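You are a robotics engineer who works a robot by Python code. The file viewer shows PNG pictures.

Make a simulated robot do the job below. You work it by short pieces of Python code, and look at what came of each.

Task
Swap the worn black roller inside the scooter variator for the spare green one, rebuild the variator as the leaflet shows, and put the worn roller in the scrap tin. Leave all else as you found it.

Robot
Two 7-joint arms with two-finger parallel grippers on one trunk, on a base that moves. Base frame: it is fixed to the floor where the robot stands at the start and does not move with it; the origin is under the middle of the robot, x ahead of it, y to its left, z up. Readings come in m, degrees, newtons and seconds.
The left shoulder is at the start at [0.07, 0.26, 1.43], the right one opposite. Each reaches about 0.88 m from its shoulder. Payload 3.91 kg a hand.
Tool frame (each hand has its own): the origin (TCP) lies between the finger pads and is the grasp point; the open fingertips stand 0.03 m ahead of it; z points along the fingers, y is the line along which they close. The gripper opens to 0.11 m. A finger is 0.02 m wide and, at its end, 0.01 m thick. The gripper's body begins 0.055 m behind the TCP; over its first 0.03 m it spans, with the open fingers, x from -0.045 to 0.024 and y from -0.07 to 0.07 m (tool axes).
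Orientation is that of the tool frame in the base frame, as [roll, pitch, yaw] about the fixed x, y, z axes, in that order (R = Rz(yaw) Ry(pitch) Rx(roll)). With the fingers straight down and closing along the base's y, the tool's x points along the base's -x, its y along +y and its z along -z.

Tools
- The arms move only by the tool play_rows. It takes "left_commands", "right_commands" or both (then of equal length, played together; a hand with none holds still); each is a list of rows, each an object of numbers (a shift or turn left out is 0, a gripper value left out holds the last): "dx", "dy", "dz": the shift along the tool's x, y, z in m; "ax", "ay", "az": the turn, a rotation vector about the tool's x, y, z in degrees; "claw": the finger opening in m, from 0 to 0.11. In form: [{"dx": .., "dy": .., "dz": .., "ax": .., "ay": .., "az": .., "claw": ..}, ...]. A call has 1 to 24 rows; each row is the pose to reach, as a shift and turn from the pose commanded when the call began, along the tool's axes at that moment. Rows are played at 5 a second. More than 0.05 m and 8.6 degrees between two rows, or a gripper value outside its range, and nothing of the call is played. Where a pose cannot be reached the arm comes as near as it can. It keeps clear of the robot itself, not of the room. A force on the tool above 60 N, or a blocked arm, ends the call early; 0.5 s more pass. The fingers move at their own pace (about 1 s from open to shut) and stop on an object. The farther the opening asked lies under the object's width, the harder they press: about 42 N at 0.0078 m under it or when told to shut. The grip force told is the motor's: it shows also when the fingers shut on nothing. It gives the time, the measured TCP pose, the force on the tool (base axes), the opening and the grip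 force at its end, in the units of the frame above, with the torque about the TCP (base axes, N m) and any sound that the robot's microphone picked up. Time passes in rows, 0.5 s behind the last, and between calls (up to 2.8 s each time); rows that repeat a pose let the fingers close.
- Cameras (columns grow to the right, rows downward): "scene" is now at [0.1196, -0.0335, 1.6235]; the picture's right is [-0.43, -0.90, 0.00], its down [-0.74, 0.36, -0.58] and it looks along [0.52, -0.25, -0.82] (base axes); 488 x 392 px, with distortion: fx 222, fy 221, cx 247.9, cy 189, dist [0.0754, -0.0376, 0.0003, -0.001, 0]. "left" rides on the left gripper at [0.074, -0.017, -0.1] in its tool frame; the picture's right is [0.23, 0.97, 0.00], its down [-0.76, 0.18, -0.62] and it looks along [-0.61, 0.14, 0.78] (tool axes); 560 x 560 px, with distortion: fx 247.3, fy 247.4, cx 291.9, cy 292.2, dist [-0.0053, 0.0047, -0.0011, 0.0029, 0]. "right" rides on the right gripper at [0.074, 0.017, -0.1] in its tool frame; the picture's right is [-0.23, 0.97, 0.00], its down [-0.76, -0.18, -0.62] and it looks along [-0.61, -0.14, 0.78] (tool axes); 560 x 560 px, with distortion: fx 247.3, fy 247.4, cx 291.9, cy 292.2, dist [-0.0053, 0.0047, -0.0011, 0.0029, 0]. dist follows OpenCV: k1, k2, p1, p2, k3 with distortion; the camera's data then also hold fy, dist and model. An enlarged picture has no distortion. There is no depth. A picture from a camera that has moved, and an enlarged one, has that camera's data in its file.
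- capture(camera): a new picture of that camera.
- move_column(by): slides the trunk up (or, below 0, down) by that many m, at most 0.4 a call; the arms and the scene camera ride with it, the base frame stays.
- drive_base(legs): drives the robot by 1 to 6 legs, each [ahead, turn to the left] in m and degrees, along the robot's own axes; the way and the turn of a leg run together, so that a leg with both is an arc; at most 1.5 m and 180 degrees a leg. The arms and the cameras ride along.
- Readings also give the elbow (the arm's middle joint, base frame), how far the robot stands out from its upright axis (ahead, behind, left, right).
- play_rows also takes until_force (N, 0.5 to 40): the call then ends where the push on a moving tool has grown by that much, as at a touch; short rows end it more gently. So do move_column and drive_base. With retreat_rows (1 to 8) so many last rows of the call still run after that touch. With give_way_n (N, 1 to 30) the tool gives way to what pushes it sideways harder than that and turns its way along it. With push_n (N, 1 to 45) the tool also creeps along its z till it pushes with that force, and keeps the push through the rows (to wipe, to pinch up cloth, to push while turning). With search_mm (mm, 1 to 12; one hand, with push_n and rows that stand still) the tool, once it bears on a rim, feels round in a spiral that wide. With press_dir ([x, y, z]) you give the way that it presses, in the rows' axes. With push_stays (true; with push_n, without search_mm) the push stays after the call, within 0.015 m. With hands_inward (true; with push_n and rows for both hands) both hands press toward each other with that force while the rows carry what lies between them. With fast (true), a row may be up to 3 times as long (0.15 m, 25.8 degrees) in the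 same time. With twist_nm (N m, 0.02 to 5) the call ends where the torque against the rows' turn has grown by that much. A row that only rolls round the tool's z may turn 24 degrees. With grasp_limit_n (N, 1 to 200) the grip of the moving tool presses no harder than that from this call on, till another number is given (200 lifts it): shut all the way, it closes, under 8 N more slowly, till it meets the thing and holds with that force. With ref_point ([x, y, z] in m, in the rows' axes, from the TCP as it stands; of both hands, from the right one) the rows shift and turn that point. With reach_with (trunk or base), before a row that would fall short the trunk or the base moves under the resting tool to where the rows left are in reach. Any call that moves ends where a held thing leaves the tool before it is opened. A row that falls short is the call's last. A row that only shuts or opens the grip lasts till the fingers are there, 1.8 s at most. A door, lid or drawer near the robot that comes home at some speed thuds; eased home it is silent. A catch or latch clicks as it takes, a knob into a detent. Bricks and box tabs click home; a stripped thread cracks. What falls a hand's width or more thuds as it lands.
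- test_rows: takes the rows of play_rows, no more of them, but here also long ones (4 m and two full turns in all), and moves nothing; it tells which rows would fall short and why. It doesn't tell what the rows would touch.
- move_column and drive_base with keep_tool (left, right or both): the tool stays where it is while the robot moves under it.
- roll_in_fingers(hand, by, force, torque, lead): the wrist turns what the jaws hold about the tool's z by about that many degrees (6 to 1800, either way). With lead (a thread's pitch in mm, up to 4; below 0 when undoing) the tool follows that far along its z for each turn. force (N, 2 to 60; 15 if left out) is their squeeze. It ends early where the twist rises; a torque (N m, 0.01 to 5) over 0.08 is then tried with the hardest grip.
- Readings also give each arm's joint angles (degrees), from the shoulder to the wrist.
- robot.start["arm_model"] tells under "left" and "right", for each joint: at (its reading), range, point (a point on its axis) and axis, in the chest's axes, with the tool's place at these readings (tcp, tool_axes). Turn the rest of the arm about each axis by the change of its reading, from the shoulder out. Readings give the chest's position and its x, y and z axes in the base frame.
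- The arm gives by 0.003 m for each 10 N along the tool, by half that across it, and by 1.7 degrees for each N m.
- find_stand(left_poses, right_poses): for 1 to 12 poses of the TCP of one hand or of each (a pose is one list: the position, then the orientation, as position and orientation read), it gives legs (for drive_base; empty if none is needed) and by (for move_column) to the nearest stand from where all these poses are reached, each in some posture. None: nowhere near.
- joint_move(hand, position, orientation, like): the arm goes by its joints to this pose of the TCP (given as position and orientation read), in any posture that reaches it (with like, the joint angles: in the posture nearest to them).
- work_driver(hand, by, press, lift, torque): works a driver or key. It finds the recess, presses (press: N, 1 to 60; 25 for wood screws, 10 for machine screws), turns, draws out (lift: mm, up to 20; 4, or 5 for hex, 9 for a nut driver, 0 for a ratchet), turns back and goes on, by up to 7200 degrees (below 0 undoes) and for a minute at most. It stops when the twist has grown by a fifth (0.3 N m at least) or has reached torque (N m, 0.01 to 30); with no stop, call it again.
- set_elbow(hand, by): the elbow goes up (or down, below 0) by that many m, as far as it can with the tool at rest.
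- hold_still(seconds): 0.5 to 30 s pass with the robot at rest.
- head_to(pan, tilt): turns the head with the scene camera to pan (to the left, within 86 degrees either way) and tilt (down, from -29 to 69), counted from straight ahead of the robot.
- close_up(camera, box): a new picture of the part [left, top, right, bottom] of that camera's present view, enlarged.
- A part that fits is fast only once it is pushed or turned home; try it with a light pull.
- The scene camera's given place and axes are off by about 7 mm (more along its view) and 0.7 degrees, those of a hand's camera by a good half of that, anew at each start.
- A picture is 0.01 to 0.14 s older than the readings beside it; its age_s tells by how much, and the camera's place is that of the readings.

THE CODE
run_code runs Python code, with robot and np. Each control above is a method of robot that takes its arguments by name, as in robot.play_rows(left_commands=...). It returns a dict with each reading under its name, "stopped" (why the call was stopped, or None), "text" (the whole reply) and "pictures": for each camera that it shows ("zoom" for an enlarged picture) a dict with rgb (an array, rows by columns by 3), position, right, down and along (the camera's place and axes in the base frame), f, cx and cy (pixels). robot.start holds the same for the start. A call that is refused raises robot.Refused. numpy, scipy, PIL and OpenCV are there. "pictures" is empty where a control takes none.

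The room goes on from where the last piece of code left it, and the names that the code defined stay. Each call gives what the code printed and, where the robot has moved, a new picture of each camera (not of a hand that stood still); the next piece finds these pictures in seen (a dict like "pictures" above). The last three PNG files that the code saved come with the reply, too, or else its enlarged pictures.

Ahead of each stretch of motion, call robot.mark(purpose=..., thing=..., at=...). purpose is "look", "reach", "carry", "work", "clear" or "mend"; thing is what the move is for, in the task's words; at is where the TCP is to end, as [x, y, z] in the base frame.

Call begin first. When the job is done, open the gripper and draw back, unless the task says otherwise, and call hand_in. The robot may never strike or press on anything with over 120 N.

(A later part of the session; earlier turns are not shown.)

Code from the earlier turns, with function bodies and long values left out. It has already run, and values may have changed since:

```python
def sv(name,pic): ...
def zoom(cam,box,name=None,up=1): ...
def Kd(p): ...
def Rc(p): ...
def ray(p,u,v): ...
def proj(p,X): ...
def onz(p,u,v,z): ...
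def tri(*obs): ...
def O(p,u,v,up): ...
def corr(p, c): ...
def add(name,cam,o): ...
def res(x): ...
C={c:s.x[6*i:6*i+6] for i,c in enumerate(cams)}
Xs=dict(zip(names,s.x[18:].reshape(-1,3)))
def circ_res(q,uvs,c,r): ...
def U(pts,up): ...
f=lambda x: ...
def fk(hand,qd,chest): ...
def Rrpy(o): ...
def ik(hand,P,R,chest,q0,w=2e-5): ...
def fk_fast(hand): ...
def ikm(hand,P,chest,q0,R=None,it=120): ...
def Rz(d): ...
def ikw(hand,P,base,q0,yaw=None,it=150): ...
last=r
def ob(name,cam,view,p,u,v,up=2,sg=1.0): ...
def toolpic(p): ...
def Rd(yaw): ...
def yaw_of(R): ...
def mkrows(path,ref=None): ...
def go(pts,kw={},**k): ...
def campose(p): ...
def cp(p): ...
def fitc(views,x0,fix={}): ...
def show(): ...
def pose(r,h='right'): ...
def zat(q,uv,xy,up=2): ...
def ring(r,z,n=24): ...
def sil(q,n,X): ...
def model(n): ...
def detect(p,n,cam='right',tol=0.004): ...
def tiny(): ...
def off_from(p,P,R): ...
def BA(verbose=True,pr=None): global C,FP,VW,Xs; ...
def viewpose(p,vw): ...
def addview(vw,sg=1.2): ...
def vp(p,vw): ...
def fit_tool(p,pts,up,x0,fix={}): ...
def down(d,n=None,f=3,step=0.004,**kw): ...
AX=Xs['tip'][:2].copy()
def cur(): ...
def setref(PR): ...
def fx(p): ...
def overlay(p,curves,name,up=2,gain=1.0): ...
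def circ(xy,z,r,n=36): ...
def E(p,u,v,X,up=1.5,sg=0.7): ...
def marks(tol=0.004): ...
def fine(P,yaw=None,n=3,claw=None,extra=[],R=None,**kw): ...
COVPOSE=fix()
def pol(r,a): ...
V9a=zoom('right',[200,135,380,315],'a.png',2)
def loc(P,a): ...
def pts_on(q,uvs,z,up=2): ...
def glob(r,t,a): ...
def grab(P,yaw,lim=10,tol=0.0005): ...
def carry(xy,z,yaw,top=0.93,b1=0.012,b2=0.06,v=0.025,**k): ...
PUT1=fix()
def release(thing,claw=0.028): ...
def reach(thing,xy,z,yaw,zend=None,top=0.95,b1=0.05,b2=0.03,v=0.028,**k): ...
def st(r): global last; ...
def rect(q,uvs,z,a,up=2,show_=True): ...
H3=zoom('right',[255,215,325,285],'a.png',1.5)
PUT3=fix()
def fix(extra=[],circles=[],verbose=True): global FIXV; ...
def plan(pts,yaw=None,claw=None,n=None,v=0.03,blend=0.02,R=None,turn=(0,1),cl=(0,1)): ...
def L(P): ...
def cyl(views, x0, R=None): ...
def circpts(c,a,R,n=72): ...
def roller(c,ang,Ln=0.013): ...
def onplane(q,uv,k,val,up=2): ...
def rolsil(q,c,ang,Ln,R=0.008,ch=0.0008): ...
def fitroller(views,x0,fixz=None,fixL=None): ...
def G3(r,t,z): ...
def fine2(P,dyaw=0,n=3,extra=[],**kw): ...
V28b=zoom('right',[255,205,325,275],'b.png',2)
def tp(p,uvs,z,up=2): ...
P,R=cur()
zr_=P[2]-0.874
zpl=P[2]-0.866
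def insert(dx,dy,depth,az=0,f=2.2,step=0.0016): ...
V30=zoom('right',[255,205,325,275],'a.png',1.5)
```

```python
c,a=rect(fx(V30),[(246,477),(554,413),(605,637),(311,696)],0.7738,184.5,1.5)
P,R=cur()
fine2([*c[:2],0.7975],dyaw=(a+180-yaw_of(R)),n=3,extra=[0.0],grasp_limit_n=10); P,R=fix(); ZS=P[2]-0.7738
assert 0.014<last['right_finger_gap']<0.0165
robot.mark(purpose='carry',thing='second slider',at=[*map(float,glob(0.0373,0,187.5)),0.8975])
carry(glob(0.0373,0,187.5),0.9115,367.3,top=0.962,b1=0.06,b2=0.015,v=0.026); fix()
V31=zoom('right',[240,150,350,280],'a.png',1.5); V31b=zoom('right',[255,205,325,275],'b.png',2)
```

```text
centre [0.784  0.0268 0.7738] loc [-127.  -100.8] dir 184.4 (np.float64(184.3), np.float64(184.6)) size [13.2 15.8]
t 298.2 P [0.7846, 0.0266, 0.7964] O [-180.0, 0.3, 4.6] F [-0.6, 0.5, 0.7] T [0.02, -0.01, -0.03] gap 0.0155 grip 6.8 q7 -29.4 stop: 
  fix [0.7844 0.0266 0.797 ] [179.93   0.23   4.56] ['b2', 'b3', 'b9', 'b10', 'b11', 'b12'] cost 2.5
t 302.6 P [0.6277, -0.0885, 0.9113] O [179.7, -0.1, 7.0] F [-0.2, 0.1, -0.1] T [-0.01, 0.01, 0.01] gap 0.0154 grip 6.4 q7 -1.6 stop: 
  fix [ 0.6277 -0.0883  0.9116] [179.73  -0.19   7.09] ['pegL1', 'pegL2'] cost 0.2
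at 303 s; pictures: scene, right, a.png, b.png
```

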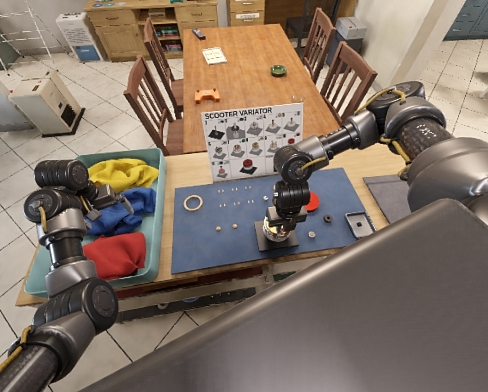

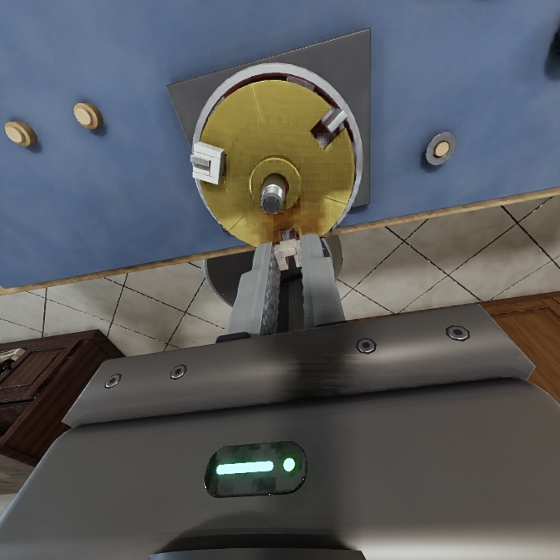

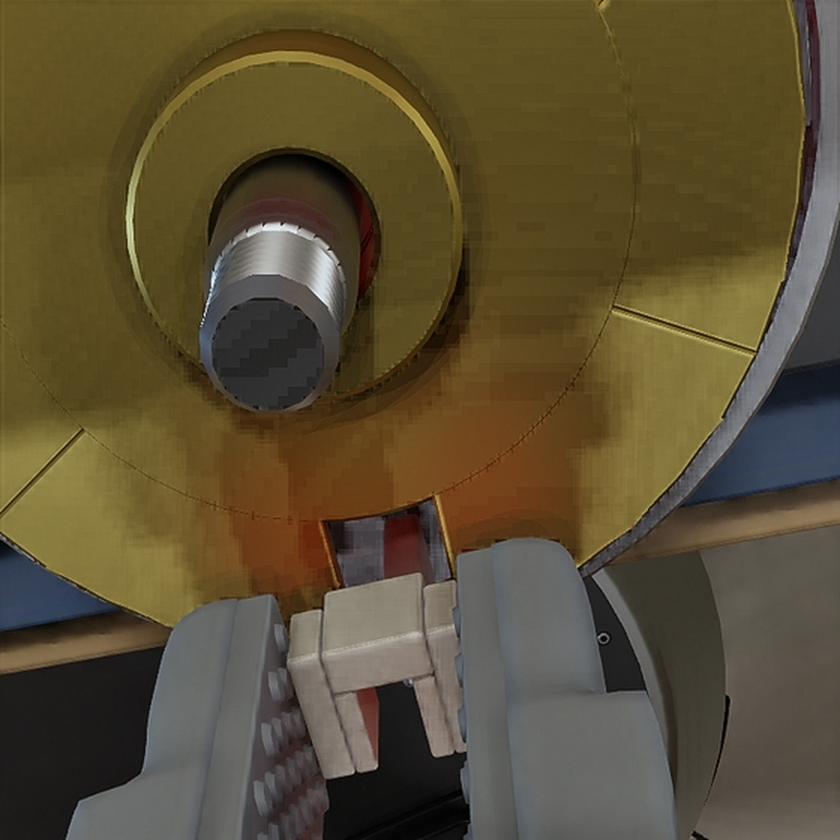

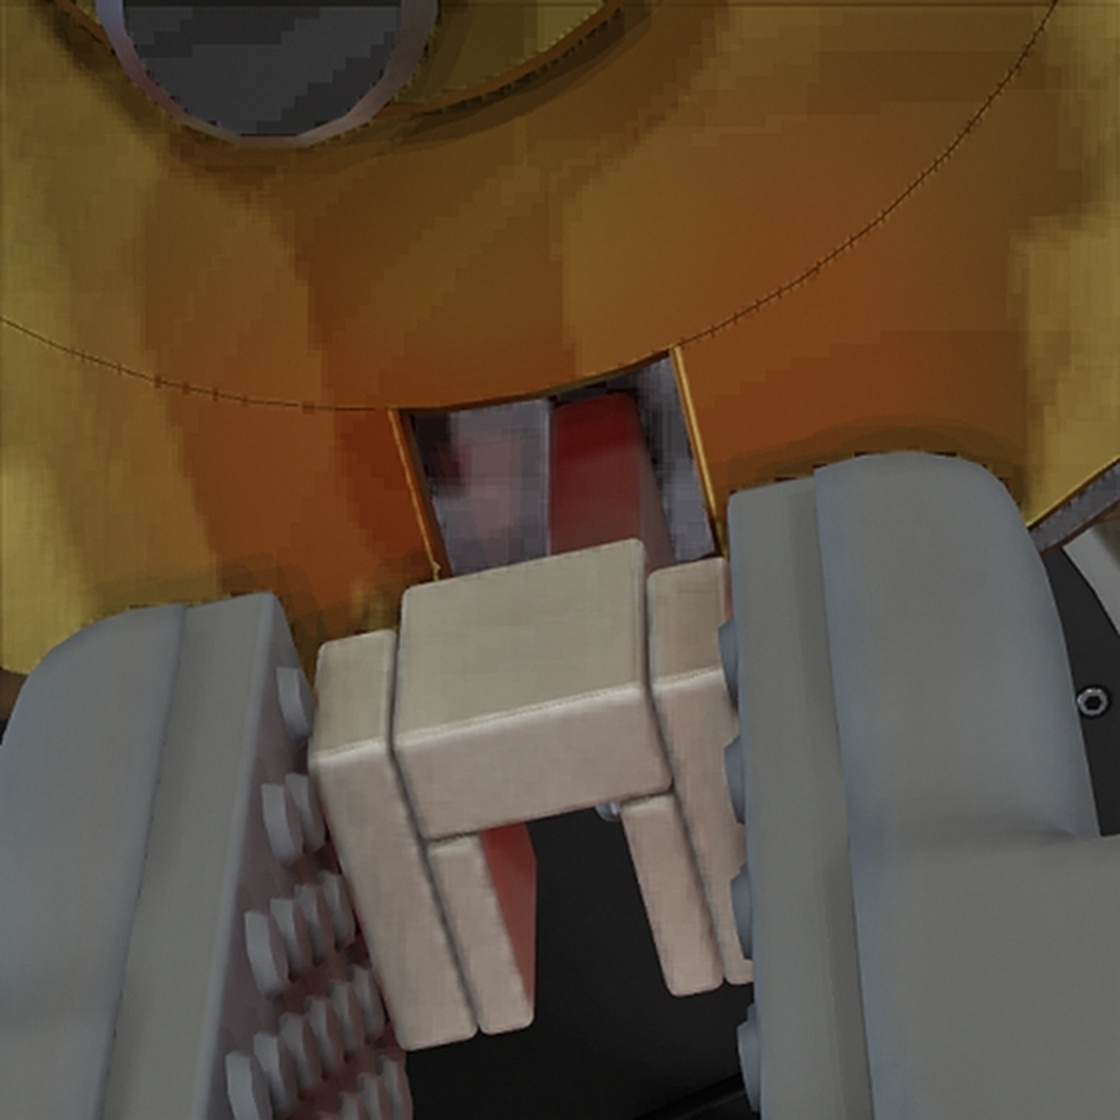

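```python
P,R=fix([E(V31,268,354,Xs['tip'])]); zr_=P[2]-0.874; zpl=P[2]-0.866; print(ZS)
print('rib foot',tp(V31b,[(553,405),(631,392)],P[2]-0.854).round(1),'rib top outer-left',tp(V31b,[(599,821)],zr_).round(1))
q=cp(toolpic(V31b)); x0=tp(V31b,[(553,405)],P[2]-0.854)[0,0]/1000
print('rib inner face',[(onplane(q,uv,0,x0)*1000).round(1) for uv in [(552,550),(646,530)]])
print('notch',tp(V31b,[(392,409),(680,347),(436,575),(720,530),(540,393)],zpl).round(1))
print('slot',tp(V31b,[(478,835),(620,803),(531,1025),(671,997)],ZS).round(1))
print('stem',tp(V31b,[(392,742),(648,686),(478,1033),(724,987)],ZS).round(1))
V31c=zoom('right',[285,85,375,175],'a.png',1.5)
```

```text
fix [ 0.6276 -0.0878  0.9114] [179.71  -0.19   7.07] ['pegL1', 'pegL2'] cost 1.1
0.02316824316376853
rib foot [[2.3 0.1]
 [2.1 3.5]] rib top outer-left [[-6.8  0. ]]
rib inner face [array([ 2.3,  0.1, 43.7]), array([ 2.3,  4.1, 43.7])]
notch [[ 8.9 -4.9]
 [ 8.9  6.9]
 [ 1.4 -5. ]
 [ 0.8  6.8]
 [ 8.3  1.1]]
slot [[ 1.8 -2.6]
 [ 1.9  2.8]
 [-6.7 -2.6]
 [-6.7  2.8]]
stem [[ 6.2 -4.7]
 [ 6.4  4.8]
 [-6.6 -4.7]
 [-6.7  4.9]]
at 303 s; pictures: a.png
```

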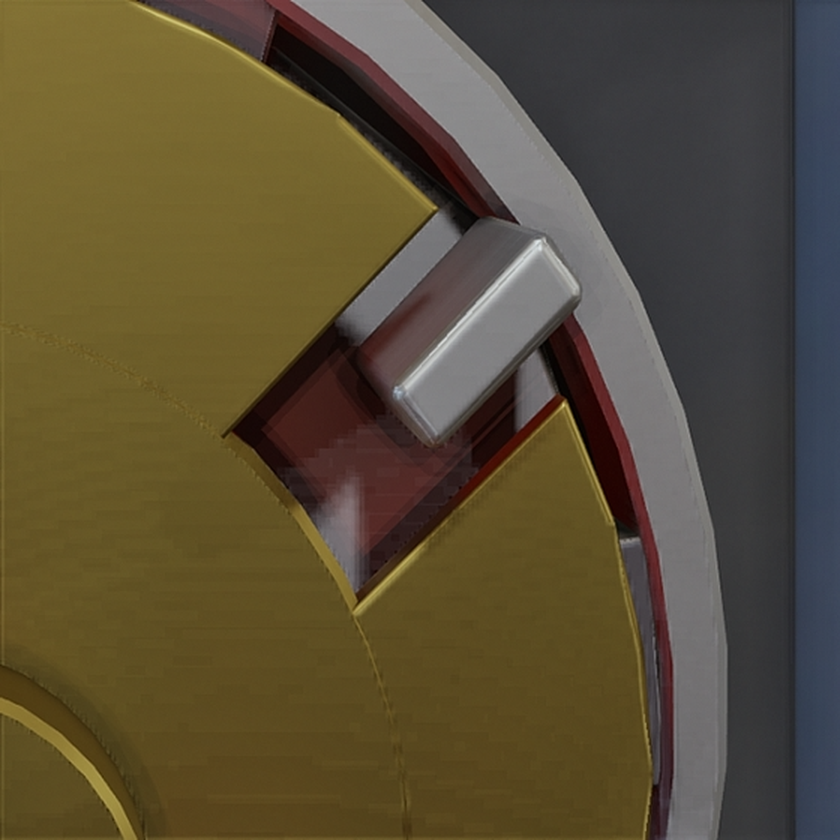

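```python
print('notch 307'); N1,_=rect(fx(V31c),[(223,435),(355,616),(566,402),(438,210)],0.866,307.5,1.5)
print('rib 307'); RB1,_=rect(fx(V31c),[(389,391),(435,449),(584,291),(540,233)],0.874,307.5,1.5)
insert(0.00135,0.0013,0.0165); fix()
V32=zoom('right',[255,215,325,285],'a.png',1.5)
```

```text
notch 307
centre [ 0.687  -0.1131  0.866 ] loc [36.6 -0.7] dir 307.0 (np.float64(307.2), np.float64(306.7)) size [14.6 11.5]
rib 307
centre [ 0.6907 -0.1168  0.874 ] loc [41.8 -0. ] dir 309.3 (np.float64(308.1), np.float64(310.6)) size [9.5 3.5]
t 305.4 P [0.6294, -0.0892, 0.8984] O [179.7, -0.2, 7.1] F [-0.5, -0.4, 0.4] T [-0.02, 0.01, 0.03] gap 0.0154 grip 6.5 q7 -4.2 stop: stopped in row 11 (right hand): the force on the tool changed by as much as was asked; the
  fix [ 0.6298 -0.0886  0.8987] [179.81  -0.21   7.14] ['pegL2'] cost 0.5
at 305 s; pictures: scene, right, a.png
```

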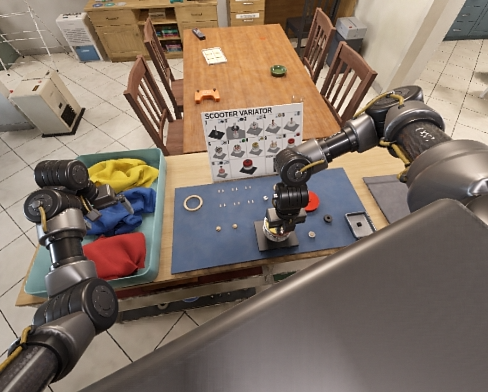

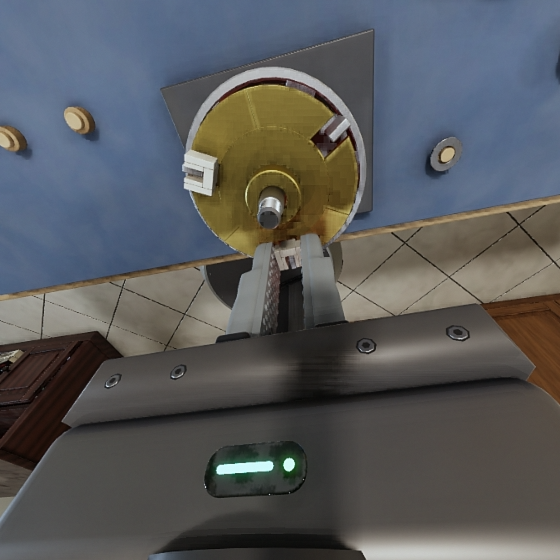

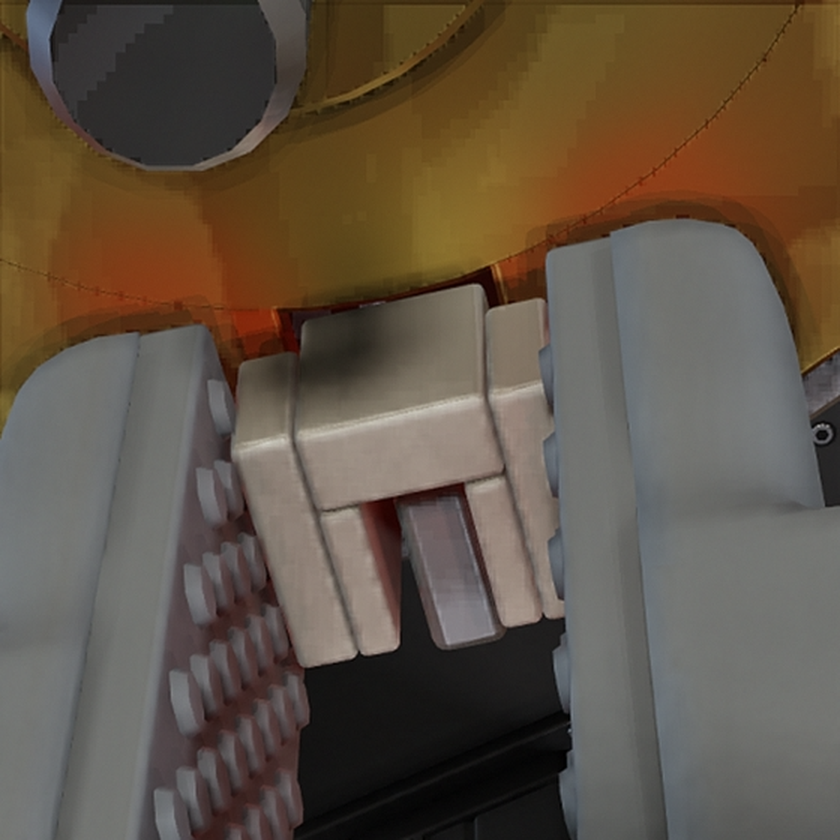

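```python
Za=zoom('right',[150,20,390,260],'a.png',2); Zb=zoom('right',[265,228,315,278],'b.png',1.5); Zc=zoom('scene',[265,216,295,240],'c.png',1.5)
```

```text
at 305 s; pictures: a.png, b.png, c.png
```

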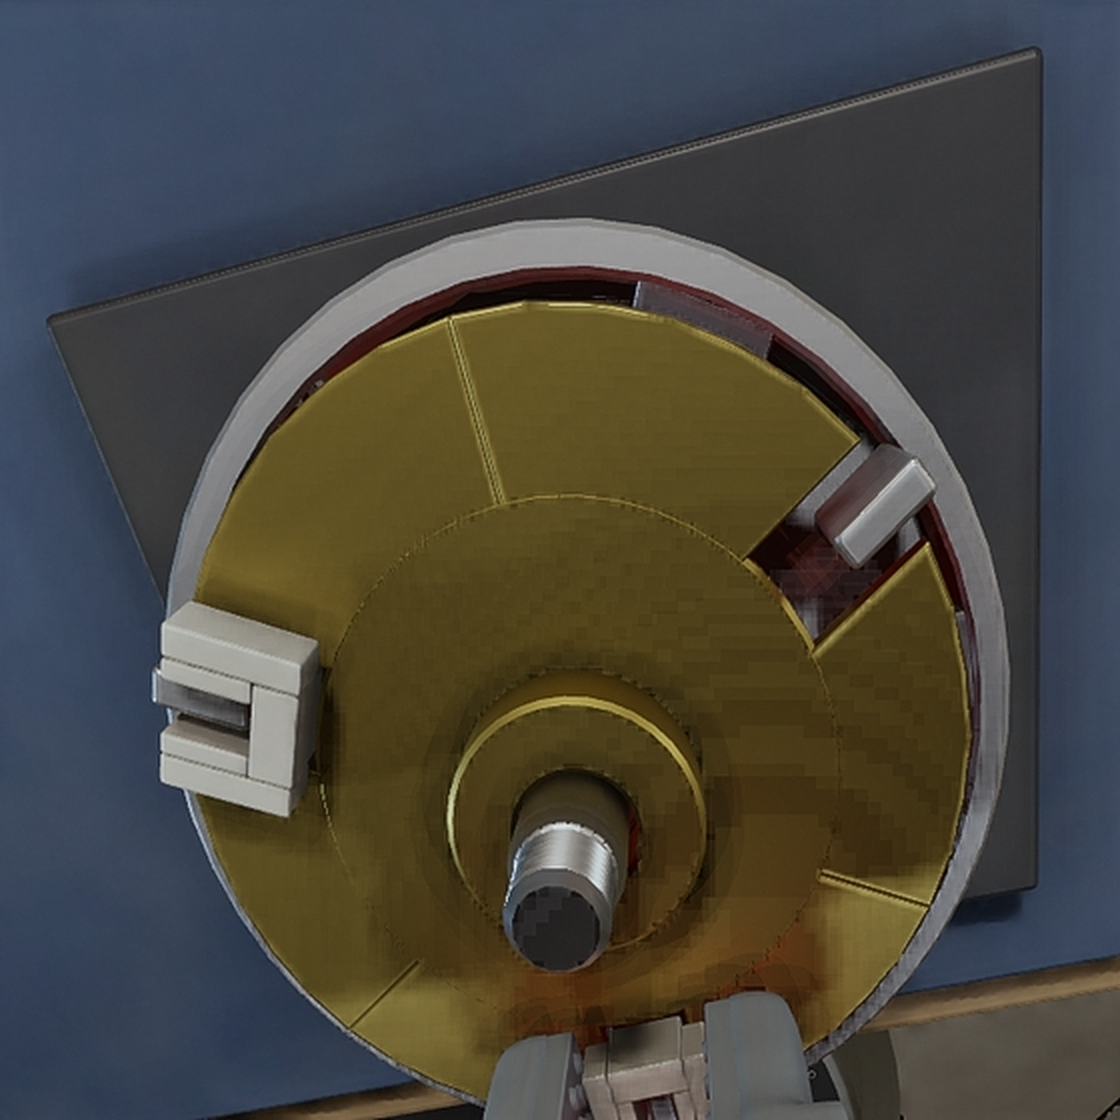

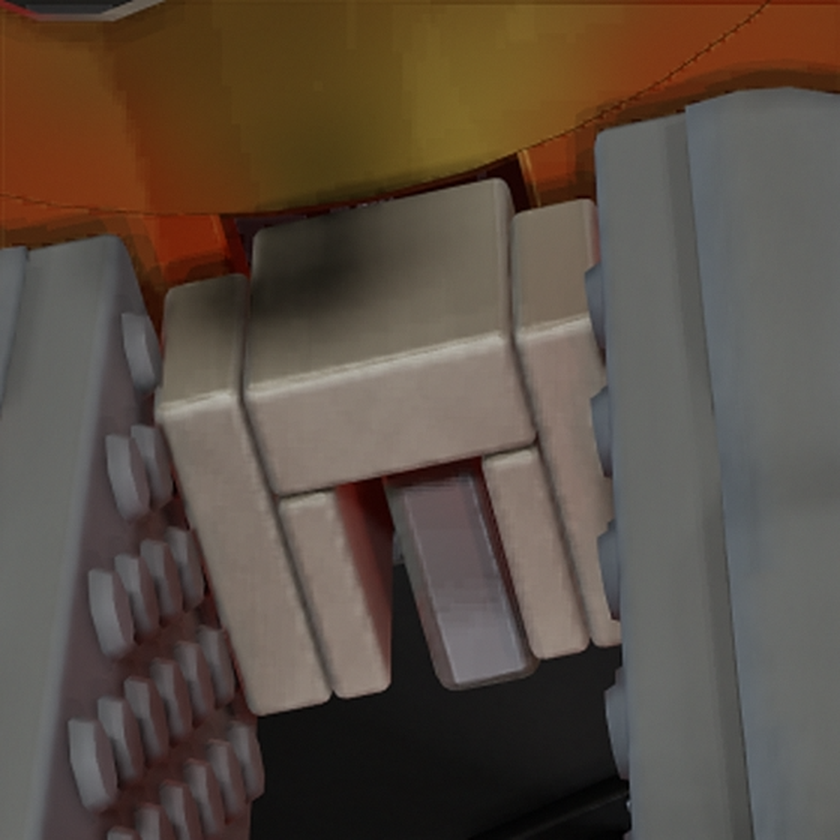

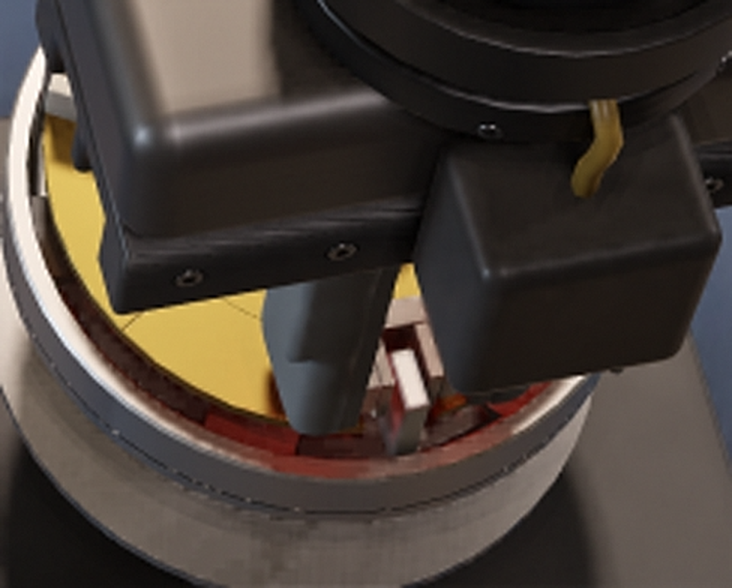

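```python
P,R=fix([E(Za,48,321,Xs['cFL'],2,1.5),E(Za,1039,50,Xs['cFR'],2,1.5),E(Za,1035,886,Xs['cNR'],2,1.5),E(Za,556,927,Xs['tip'],2)])
q=fx(Za)
print('plate',fitc([(q,[(530,303),(668,316),(800,390),(858,440),(927,543),(968,720),(928,905),(350,1030),(230,890),(205,565),(275,430),(450,317)],2)],[*AX,0.866,0.044],dict(r=0.0441)))
print('slider 67'); rect(q,[(302,668),(288,817),(161,780),(161,624)],0.874,67)
qs=corr(Zc,C['scene']); 
print('rib in scene', [(loc(onz(qs,*U([uv],1.5)[0],0.874),187.5)[:2]*1000).round(1) for uv in [(401,350),(416,406)]])
print('rib by hand', [(loc(p,187.5)[:2]*1000).round(1) for p in pts_on(fx(Zb),[(443,690),(537,672)],0.874,1.5)])
for z in (0.874,0.876,0.878):
    print(z,'slot bottom: scene',(loc(onz(qs,*U([(405,323)],1.5)[0],z),187.5)[:2]*1000).round(1),'hand',(loc(pts_on(fx(Zb),[(410,470)],z,1.5)[0],187.5)[:2]*1000).round(1))
print('slider size in tool',[ (z,np.linalg.norm(np.diff(tp(Zb,[(245,395),(512,335)],z,1.5),axis=0)).round(2)) for z in (0.020,0.023,0.026)], 'earlier',np.linalg.norm(np.diff(tp(H3,[(291,424),(488,383)],0.0231,1.5),axis=0)))
tiny()
```

```text
fix [ 0.6294 -0.0885  0.8991] [179.79  -0.22   7.09] ['pegL2'] cost 2.3
plate (array([ 0.6652, -0.0837,  0.8639,  0.0441]), 0.00027)
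slider 67
centre [ 0.6788 -0.0495  0.874 ] loc [36.7  0.9] dir 67.8 (np.float64(67.4), np.float64(68.1)) size [13.5 15.2]
rib in scene [array([36. , -0.1]), array([45.1, -0.5])]
rib by hand [array([44.5, -0.8]), array([44.5,  2.7])]
0.874 slot bottom: scene [31.9  1.7] hand [35.2  0.2]
0.876 slot bottom: scene [32.7  1.2] hand [34.1  0.5]
0.878 slot bottom: scene [33.6  0.7] hand [32.9  0.8]
slider size in tool [(0.02, np.float64(9.21)), (0.023, np.float64(9.44)), (0.026, np.float64(9.66))] earlier 9.676532130025933
at 305 s; pictures: none.png
```

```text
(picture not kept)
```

```python
st(robot.play_rows(right_commands=[dict(dx=-0.0011,dy=0.0002,dz=z) for z in (-0.0004,0.0,0.001,0.002,0.003,0.004,0.005)],until_force=2.2)); fix()
Zb=zoom('right',[265,228,315,278],'b.png',1.5); Zc=zoom('scene',[265,216,295,240],'c.png',1.5)
```

```text
t 307.5 P [0.6289, -0.0888, 0.8952] O [179.7, -0.2, 7.1] F [1.0, -0.2, 2.4] T [0.04, -0.01, 0.04] gap 0.0154 grip 6.4 q7 -4.6 stop: stopped in row 7 (right hand): the force on the tool changed by as much as was asked; the 
  fix [ 0.629  -0.0888  0.8957] [179.73  -0.21   7.1 ] ['pegL2'] cost 0.2
at 308 s; pictures: scene, right, b.png, c.png
```

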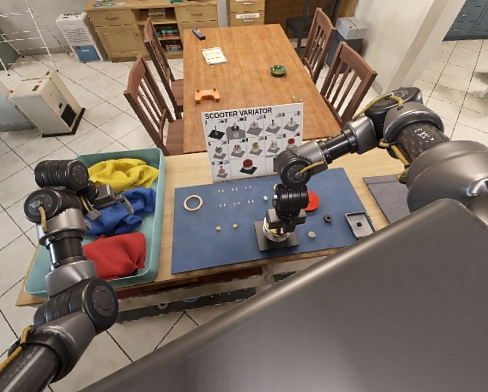

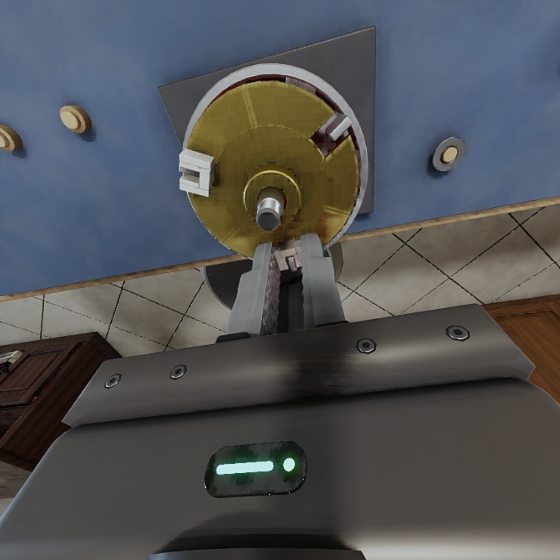

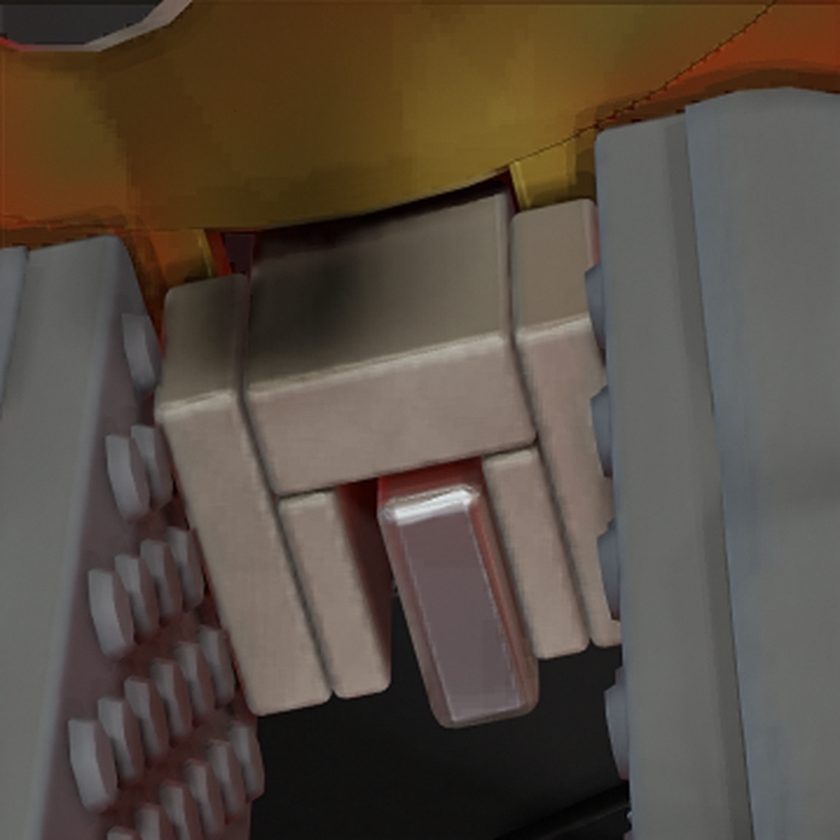

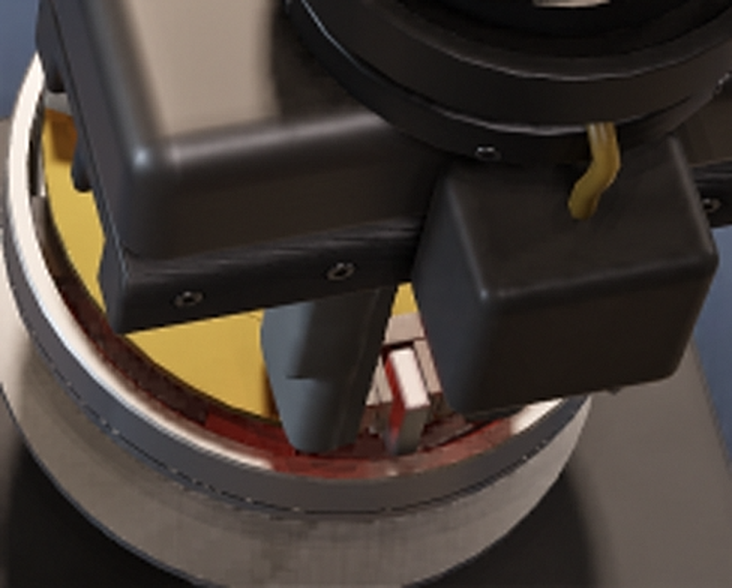

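```python
release('second slider')
Zb=zoom('right',[170,55,380,275],'b.png',1.5)
reach('first slider',PUT1[0][:2],0.805,304.5,zend=0.797,top=0.955,b1=0.015,b2=0.06); fix()
V33=zoom('right',[255,205,325,275],'a.png',1.5); Zs8=zoom('scene',[262,208,298,237],'c.png',1.5)
```

```text
t 308.1 P [0.6273, -0.0911, 0.8951] O [179.7, -0.2, 7.1] F [-0.8, 0.5, 0.3] T [-0.01, 0.0, 0.01] gap 0.0284 grip 0.3 q7 -4.6 stop: 
t 312.2 P [0.8258, -0.0624, 0.8043] O [179.9, 0.4, -55.1] F [-0.8, 0.3, 0.0] T [0.0, 0.0, 0.0] gap 0.0286 grip 0.0 q7 15.7 stop: 
  fix [ 0.8259 -0.0624  0.8037] [179.92   0.35 -55.14] ['b4', 'b5', 'b6', 'b12'] cost 3.2
at 312 s; pictures: scene, right, b.png, a.png, c.png
```

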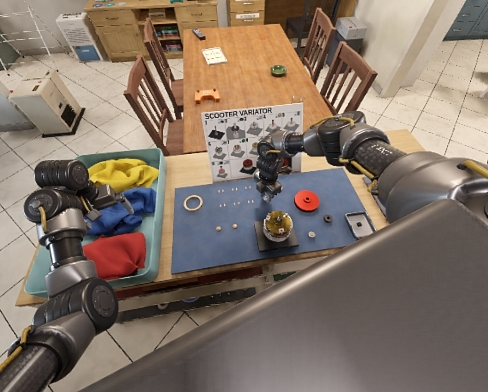

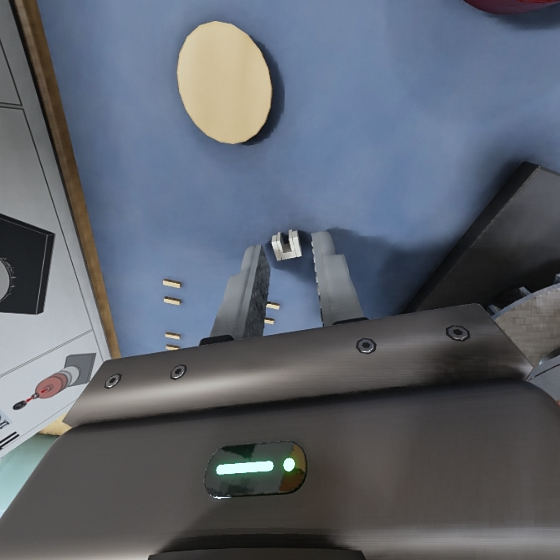

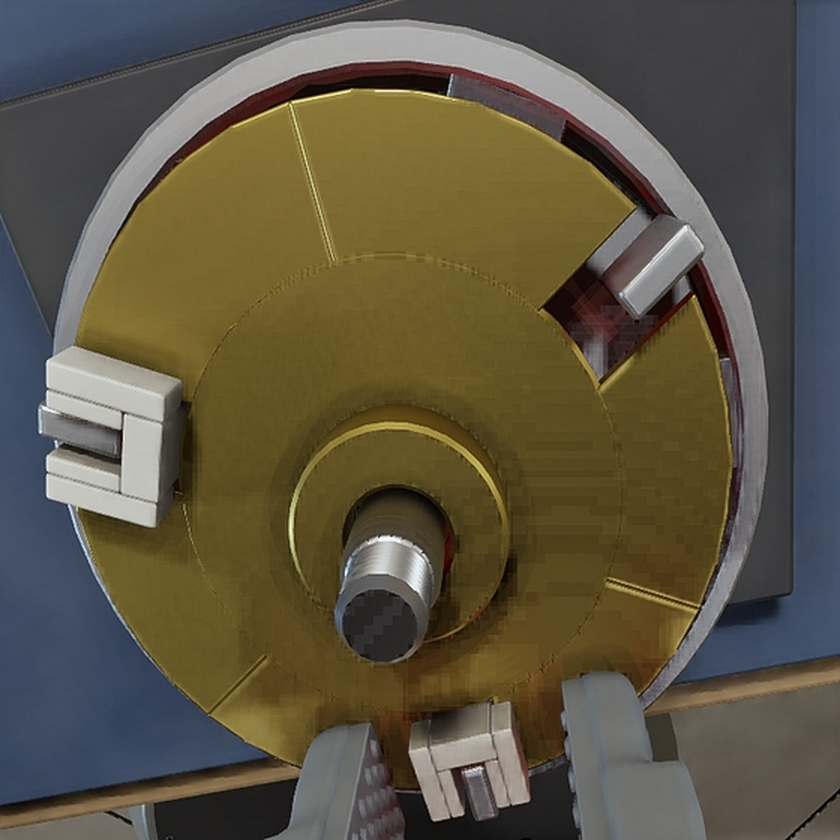

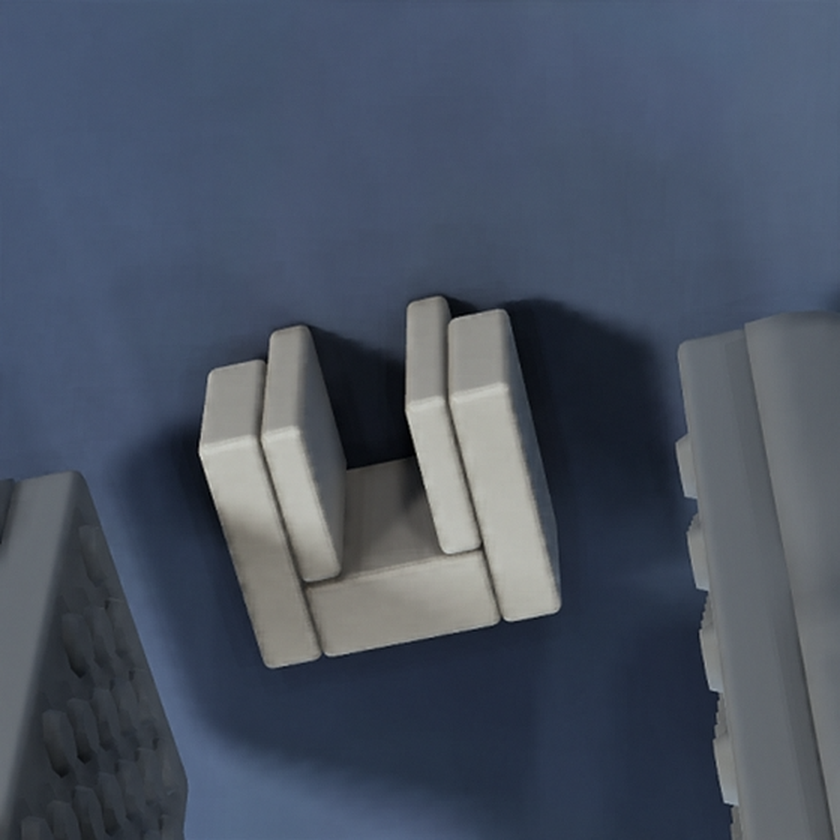

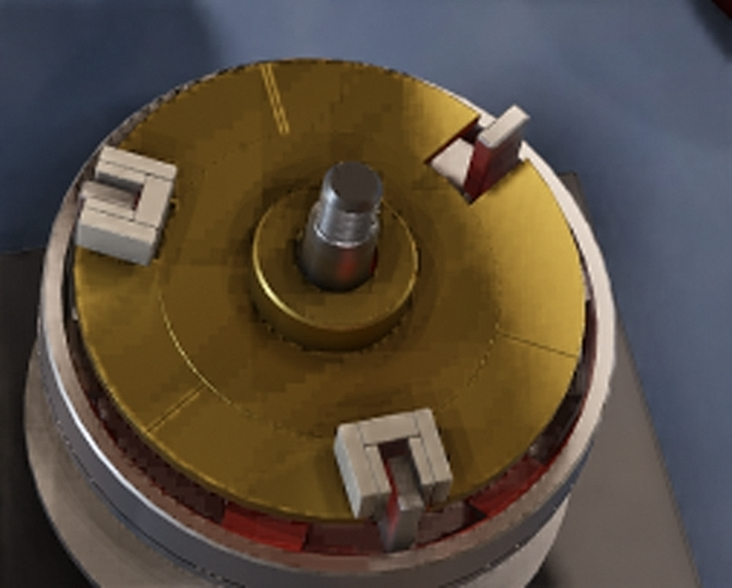

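```python
c,a=rect(fx(V33),[(268,670),(562,610),(509,383),(198,446)],0.7738,304.5,1.5)
P,R=cur()
fine2([*c[:2],0.7975],dyaw=(a-yaw_of(R)),n=3,extra=[0.0],grasp_limit_n=10); P,R=fix(); ZS=P[2]-0.7738
assert 0.014<last['right_finger_gap']<0.0165
robot.mark(purpose='carry',thing='first slider',at=[*map(float,glob(0.0373,-0.0003,307.5)),0.8975])
carry(glob(0.0373,-0.0003,307.5),0.9115,307.5,top=0.935,b1=0.06,b2=0.015,v=0.022); fix()
V34=zoom('right',[235,195,375,335],'a.png',1.5); V34b=zoom('right',[255,205,325,275],'b.png',2)
```

```text
centre [ 0.8284 -0.0641  0.7738] loc [ 76.3 145.5] dir 304.8 (np.float64(304.8), np.float64(304.8)) size [13.2 15.7]
t 314.7 P [0.8289, -0.0677, 0.7989] O [-179.9, 0.5, -55.6] F [0.2, -0.1, 0.4] T [0.0, -0.04, -0.01] gap 0.0151 grip 11.0 q7 14.9 stop: 
  fix [ 0.8288 -0.0659  0.7988] [-179.98    0.47  -55.61] ['b4', 'b5', 'b6'] cost 0.4
t 318.6 P [0.6873, -0.1135, 0.9115] O [179.9, -0.2, -52.7] F [-0.8, 0.6, 0.5] T [-0.04, 0.0, -0.03] gap 0.0151 grip 11.5 q7 42.4 stop: 
  fix [ 0.6871 -0.1126  0.9106] [179.86  -0.25 -52.67] ['b1', 'b2', 'b3', 'b4', 'b5', 'b6', 'b9', 'b10', 'b11', 'b12', 'pegL2', 'disc'] cost 0.5
at 319 s; pictures: scene, right, a.png, b.png
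```

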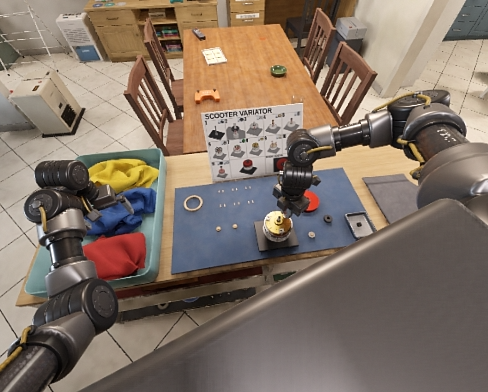

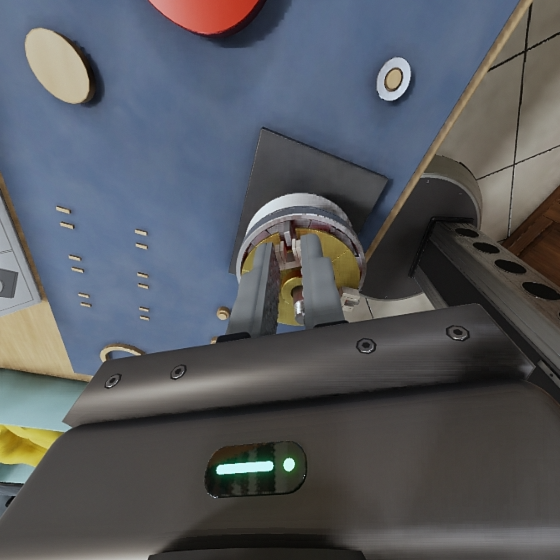

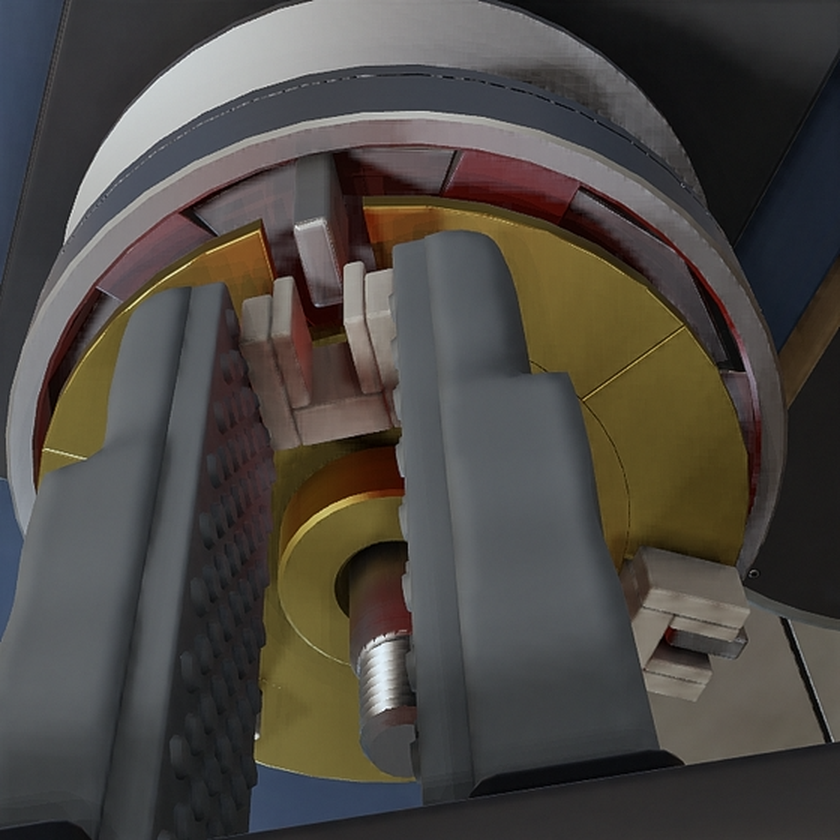

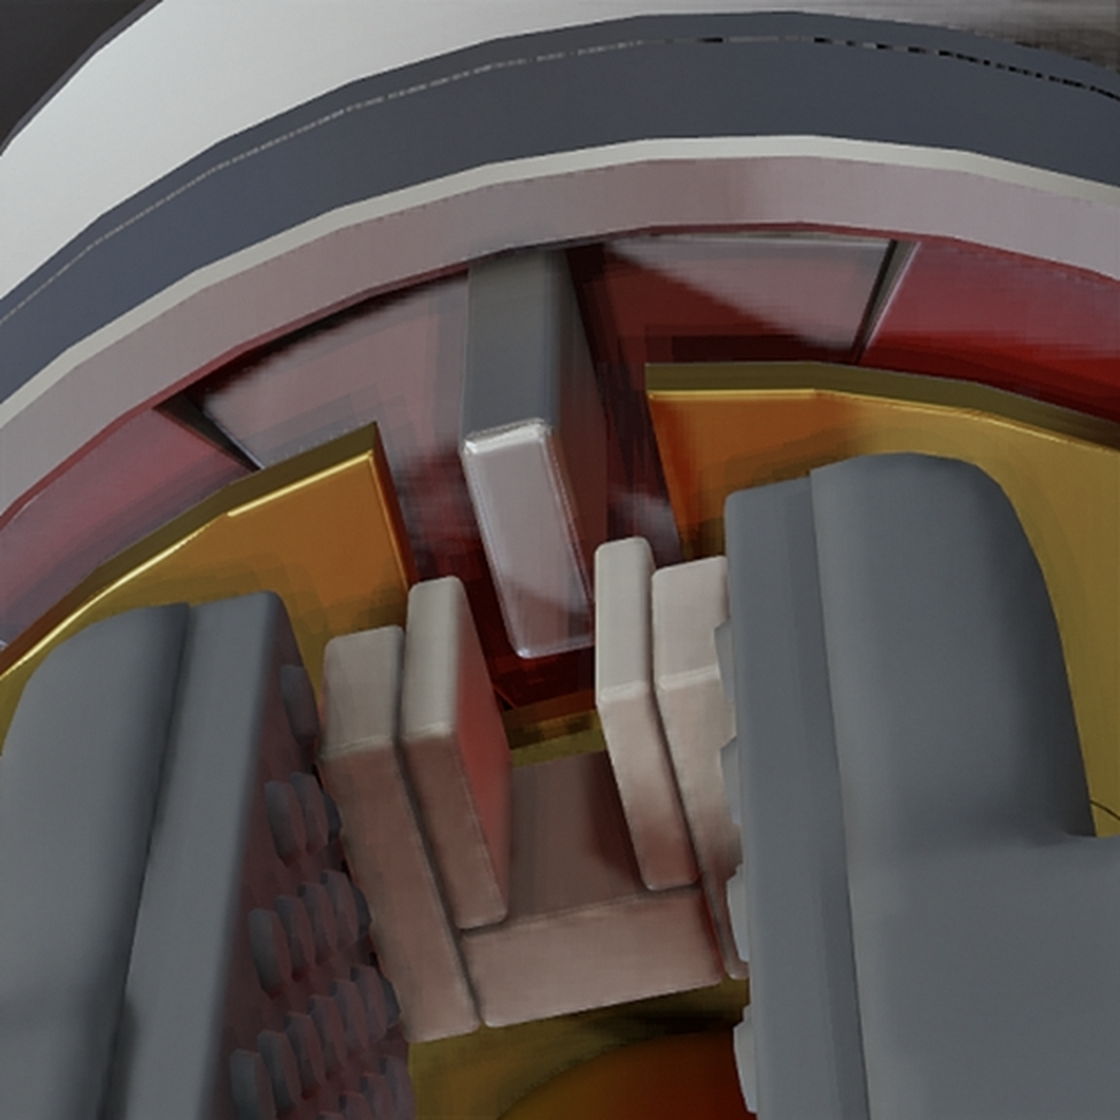

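```python
PLp=[(452,208),(575,246),(683,326),(748,470),(742,555),(372,781),(262,762),(42,450),(62,385),(165,275),(260,231)]
pt,e=fit_tool(V34,PLp,1.5,[-0.037,0,0.045,0.044],dict(r=0.0439)); print(pt,e)
print('same fit on the seated plate, V9a:',fit_tool(V9a,[(640,493),(770,518),(890,610),(947,770),(315,693),(400,578),(600,1049),(700,1041),(480,1027)],2,[-0.037,0,0.074,0.044],dict(r=0.0439)),0.9404-0.866)
P,R=cur(); zr_=P[2]-0.874; zpl=P[2]-0.866; print(ZS,zpl)
print('rib',tp(V34b,[(459,437),(548,419),(520,660),(596,645)],zr_).round(1))
print('notch',tp(V34b,[(371,451),(649,392),(411,590),(683,560),(555,733)],zpl).round(1))
for z in (0.024,0.025):
  print('slot',tp(V34b,[(454,727),(598,698),(507,921),(648,890)],z).round(1).tolist())
  print('stem',tp(V34b,[(400,738),(654,682),(484,1028),(724,982)],z).round(1).tolist())
tiny()
```

```text
[-0.036  -0.0008  0.045   0.0439] 0.00022
same fit on the seated plate, V9a: (array([-0.0379, -0.0008,  0.0747,  0.0439]), 0.00028) 0.07440000000000002
0.024955842959181296 0.044564605766856724
rib [[11.1 -1.3]
 [11.1  2.1]
 [ 1.4 -1.3]
 [ 1.4  1.8]]
notch [[ 7.7 -6. ]
 [ 7.7  5.4]
 [ 1.4 -6. ]
 [ 0.2  5.2]
 [-6.4 -1.8]]
slot [[5.9, -2.5], [5.9, 2.9], [-2.5, -2.6], [-2.4, 2.9]]
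stem [[5.9, -4.5], [6.0, 5.0], [-7.0, -4.5], [-7.0, 4.8]]
slot [[5.3, -2.6], [5.3, 2.8], [-3.1, -2.7], [-3.0, 2.8]]
stem [[5.3, -4.7], [5.5, 4.9], [-7.6, -4.7], [-7.7, 4.7]]
at 319 s; pictures: none.png
```

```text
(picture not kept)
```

```python
insert(0.0022,-0.00015,0.0145); fix()
V35=zoom('right',[255,215,325,285],'a.png',1.5)
```

```text
t 321.6 P [0.6885, -0.1141, 0.8975] O [179.9, -0.1, -52.7] F [0.3, -0.9, -0.1] T [0.0, 0.02, 0.02] gap 0.0151 grip 11.4 q7 40.2 stop: stopped in row 11 (right hand): the force on the tool changed by as much as was asked; the
  fix [ 0.6886 -0.1137  0.8978] [179.89  -0.13 -52.69] ['b1', 'b2', 'b3', 'b4', 'b5', 'b6', 'b9', 'b10', 'b11', 'b12', 'pegL2', 'disc'] cost 1.8
at 322 s; pictures: scene, right, a.png
```

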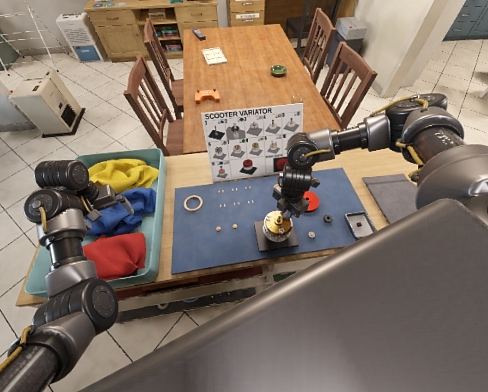

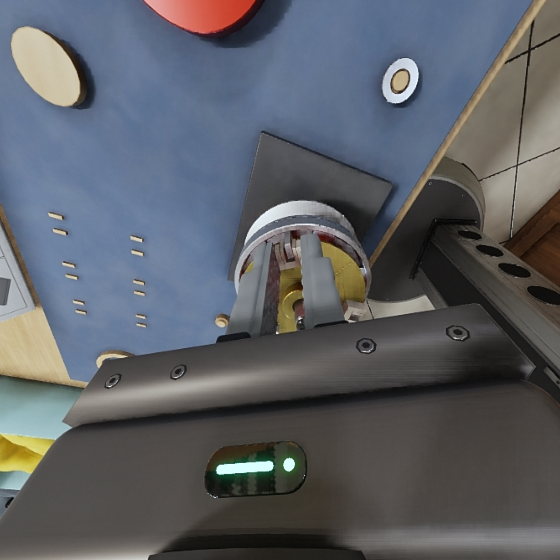

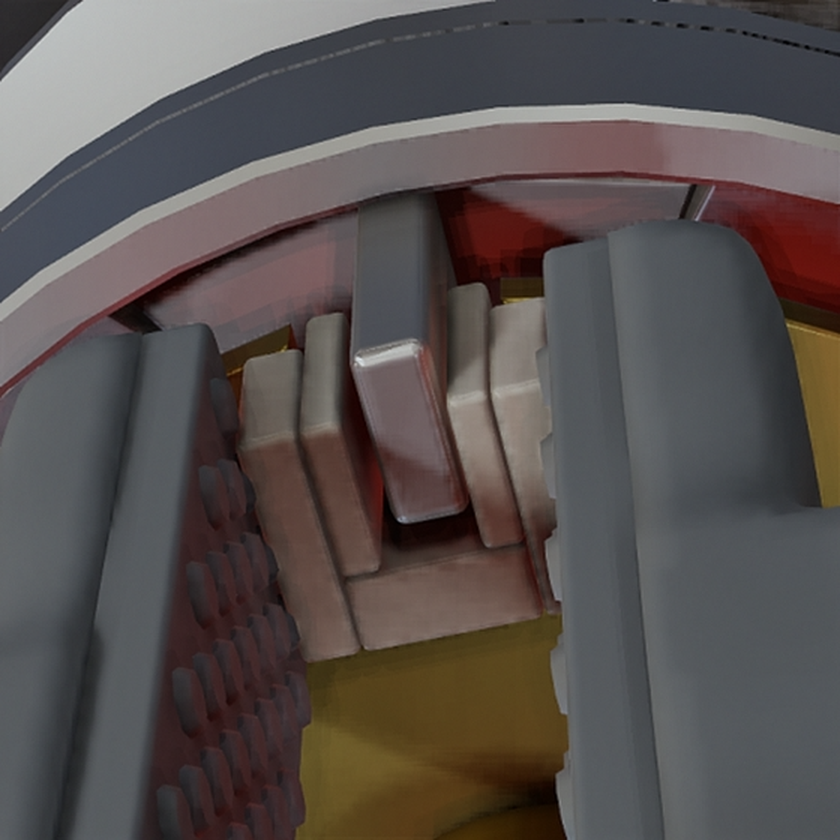

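```python
release('first slider')
reach('red cover',COVPOSE[0][:2],0.819,360,zend=0.812,top=0.935,b1=0.015,b2=0.06,claw=0.040,cl=(0.25,1)); fix()
V36=zoom('right',[195,145,385,335],'a.png',1.5); Zs9=zoom('scene',[262,208,298,237],'c.png',2)
```

```text
t 322.1 P [0.6888, -0.1141, 0.8974] O [179.9, -0.1, -52.7] F [-0.5, -0.1, 0.6] T [0.01, -0.02, -0.03] gap 0.0283 grip 0.0 q7 40.1 stop: 
t 325.4 P [0.8028, -0.2328, 0.8198] O [-179.9, -0.2, 0.4] F [0.3, -0.3, 0.3] T [0.02, 0.01, 0.03] gap 0.0402 grip 0.0 q7 -46.9 stop: 
  fix [ 0.8025 -0.2331  0.82  ] [-179.93   -0.16    0.48] ['disc'] cost 0.4
at 325 s; pictures: scene, right, a.png, c.png
```

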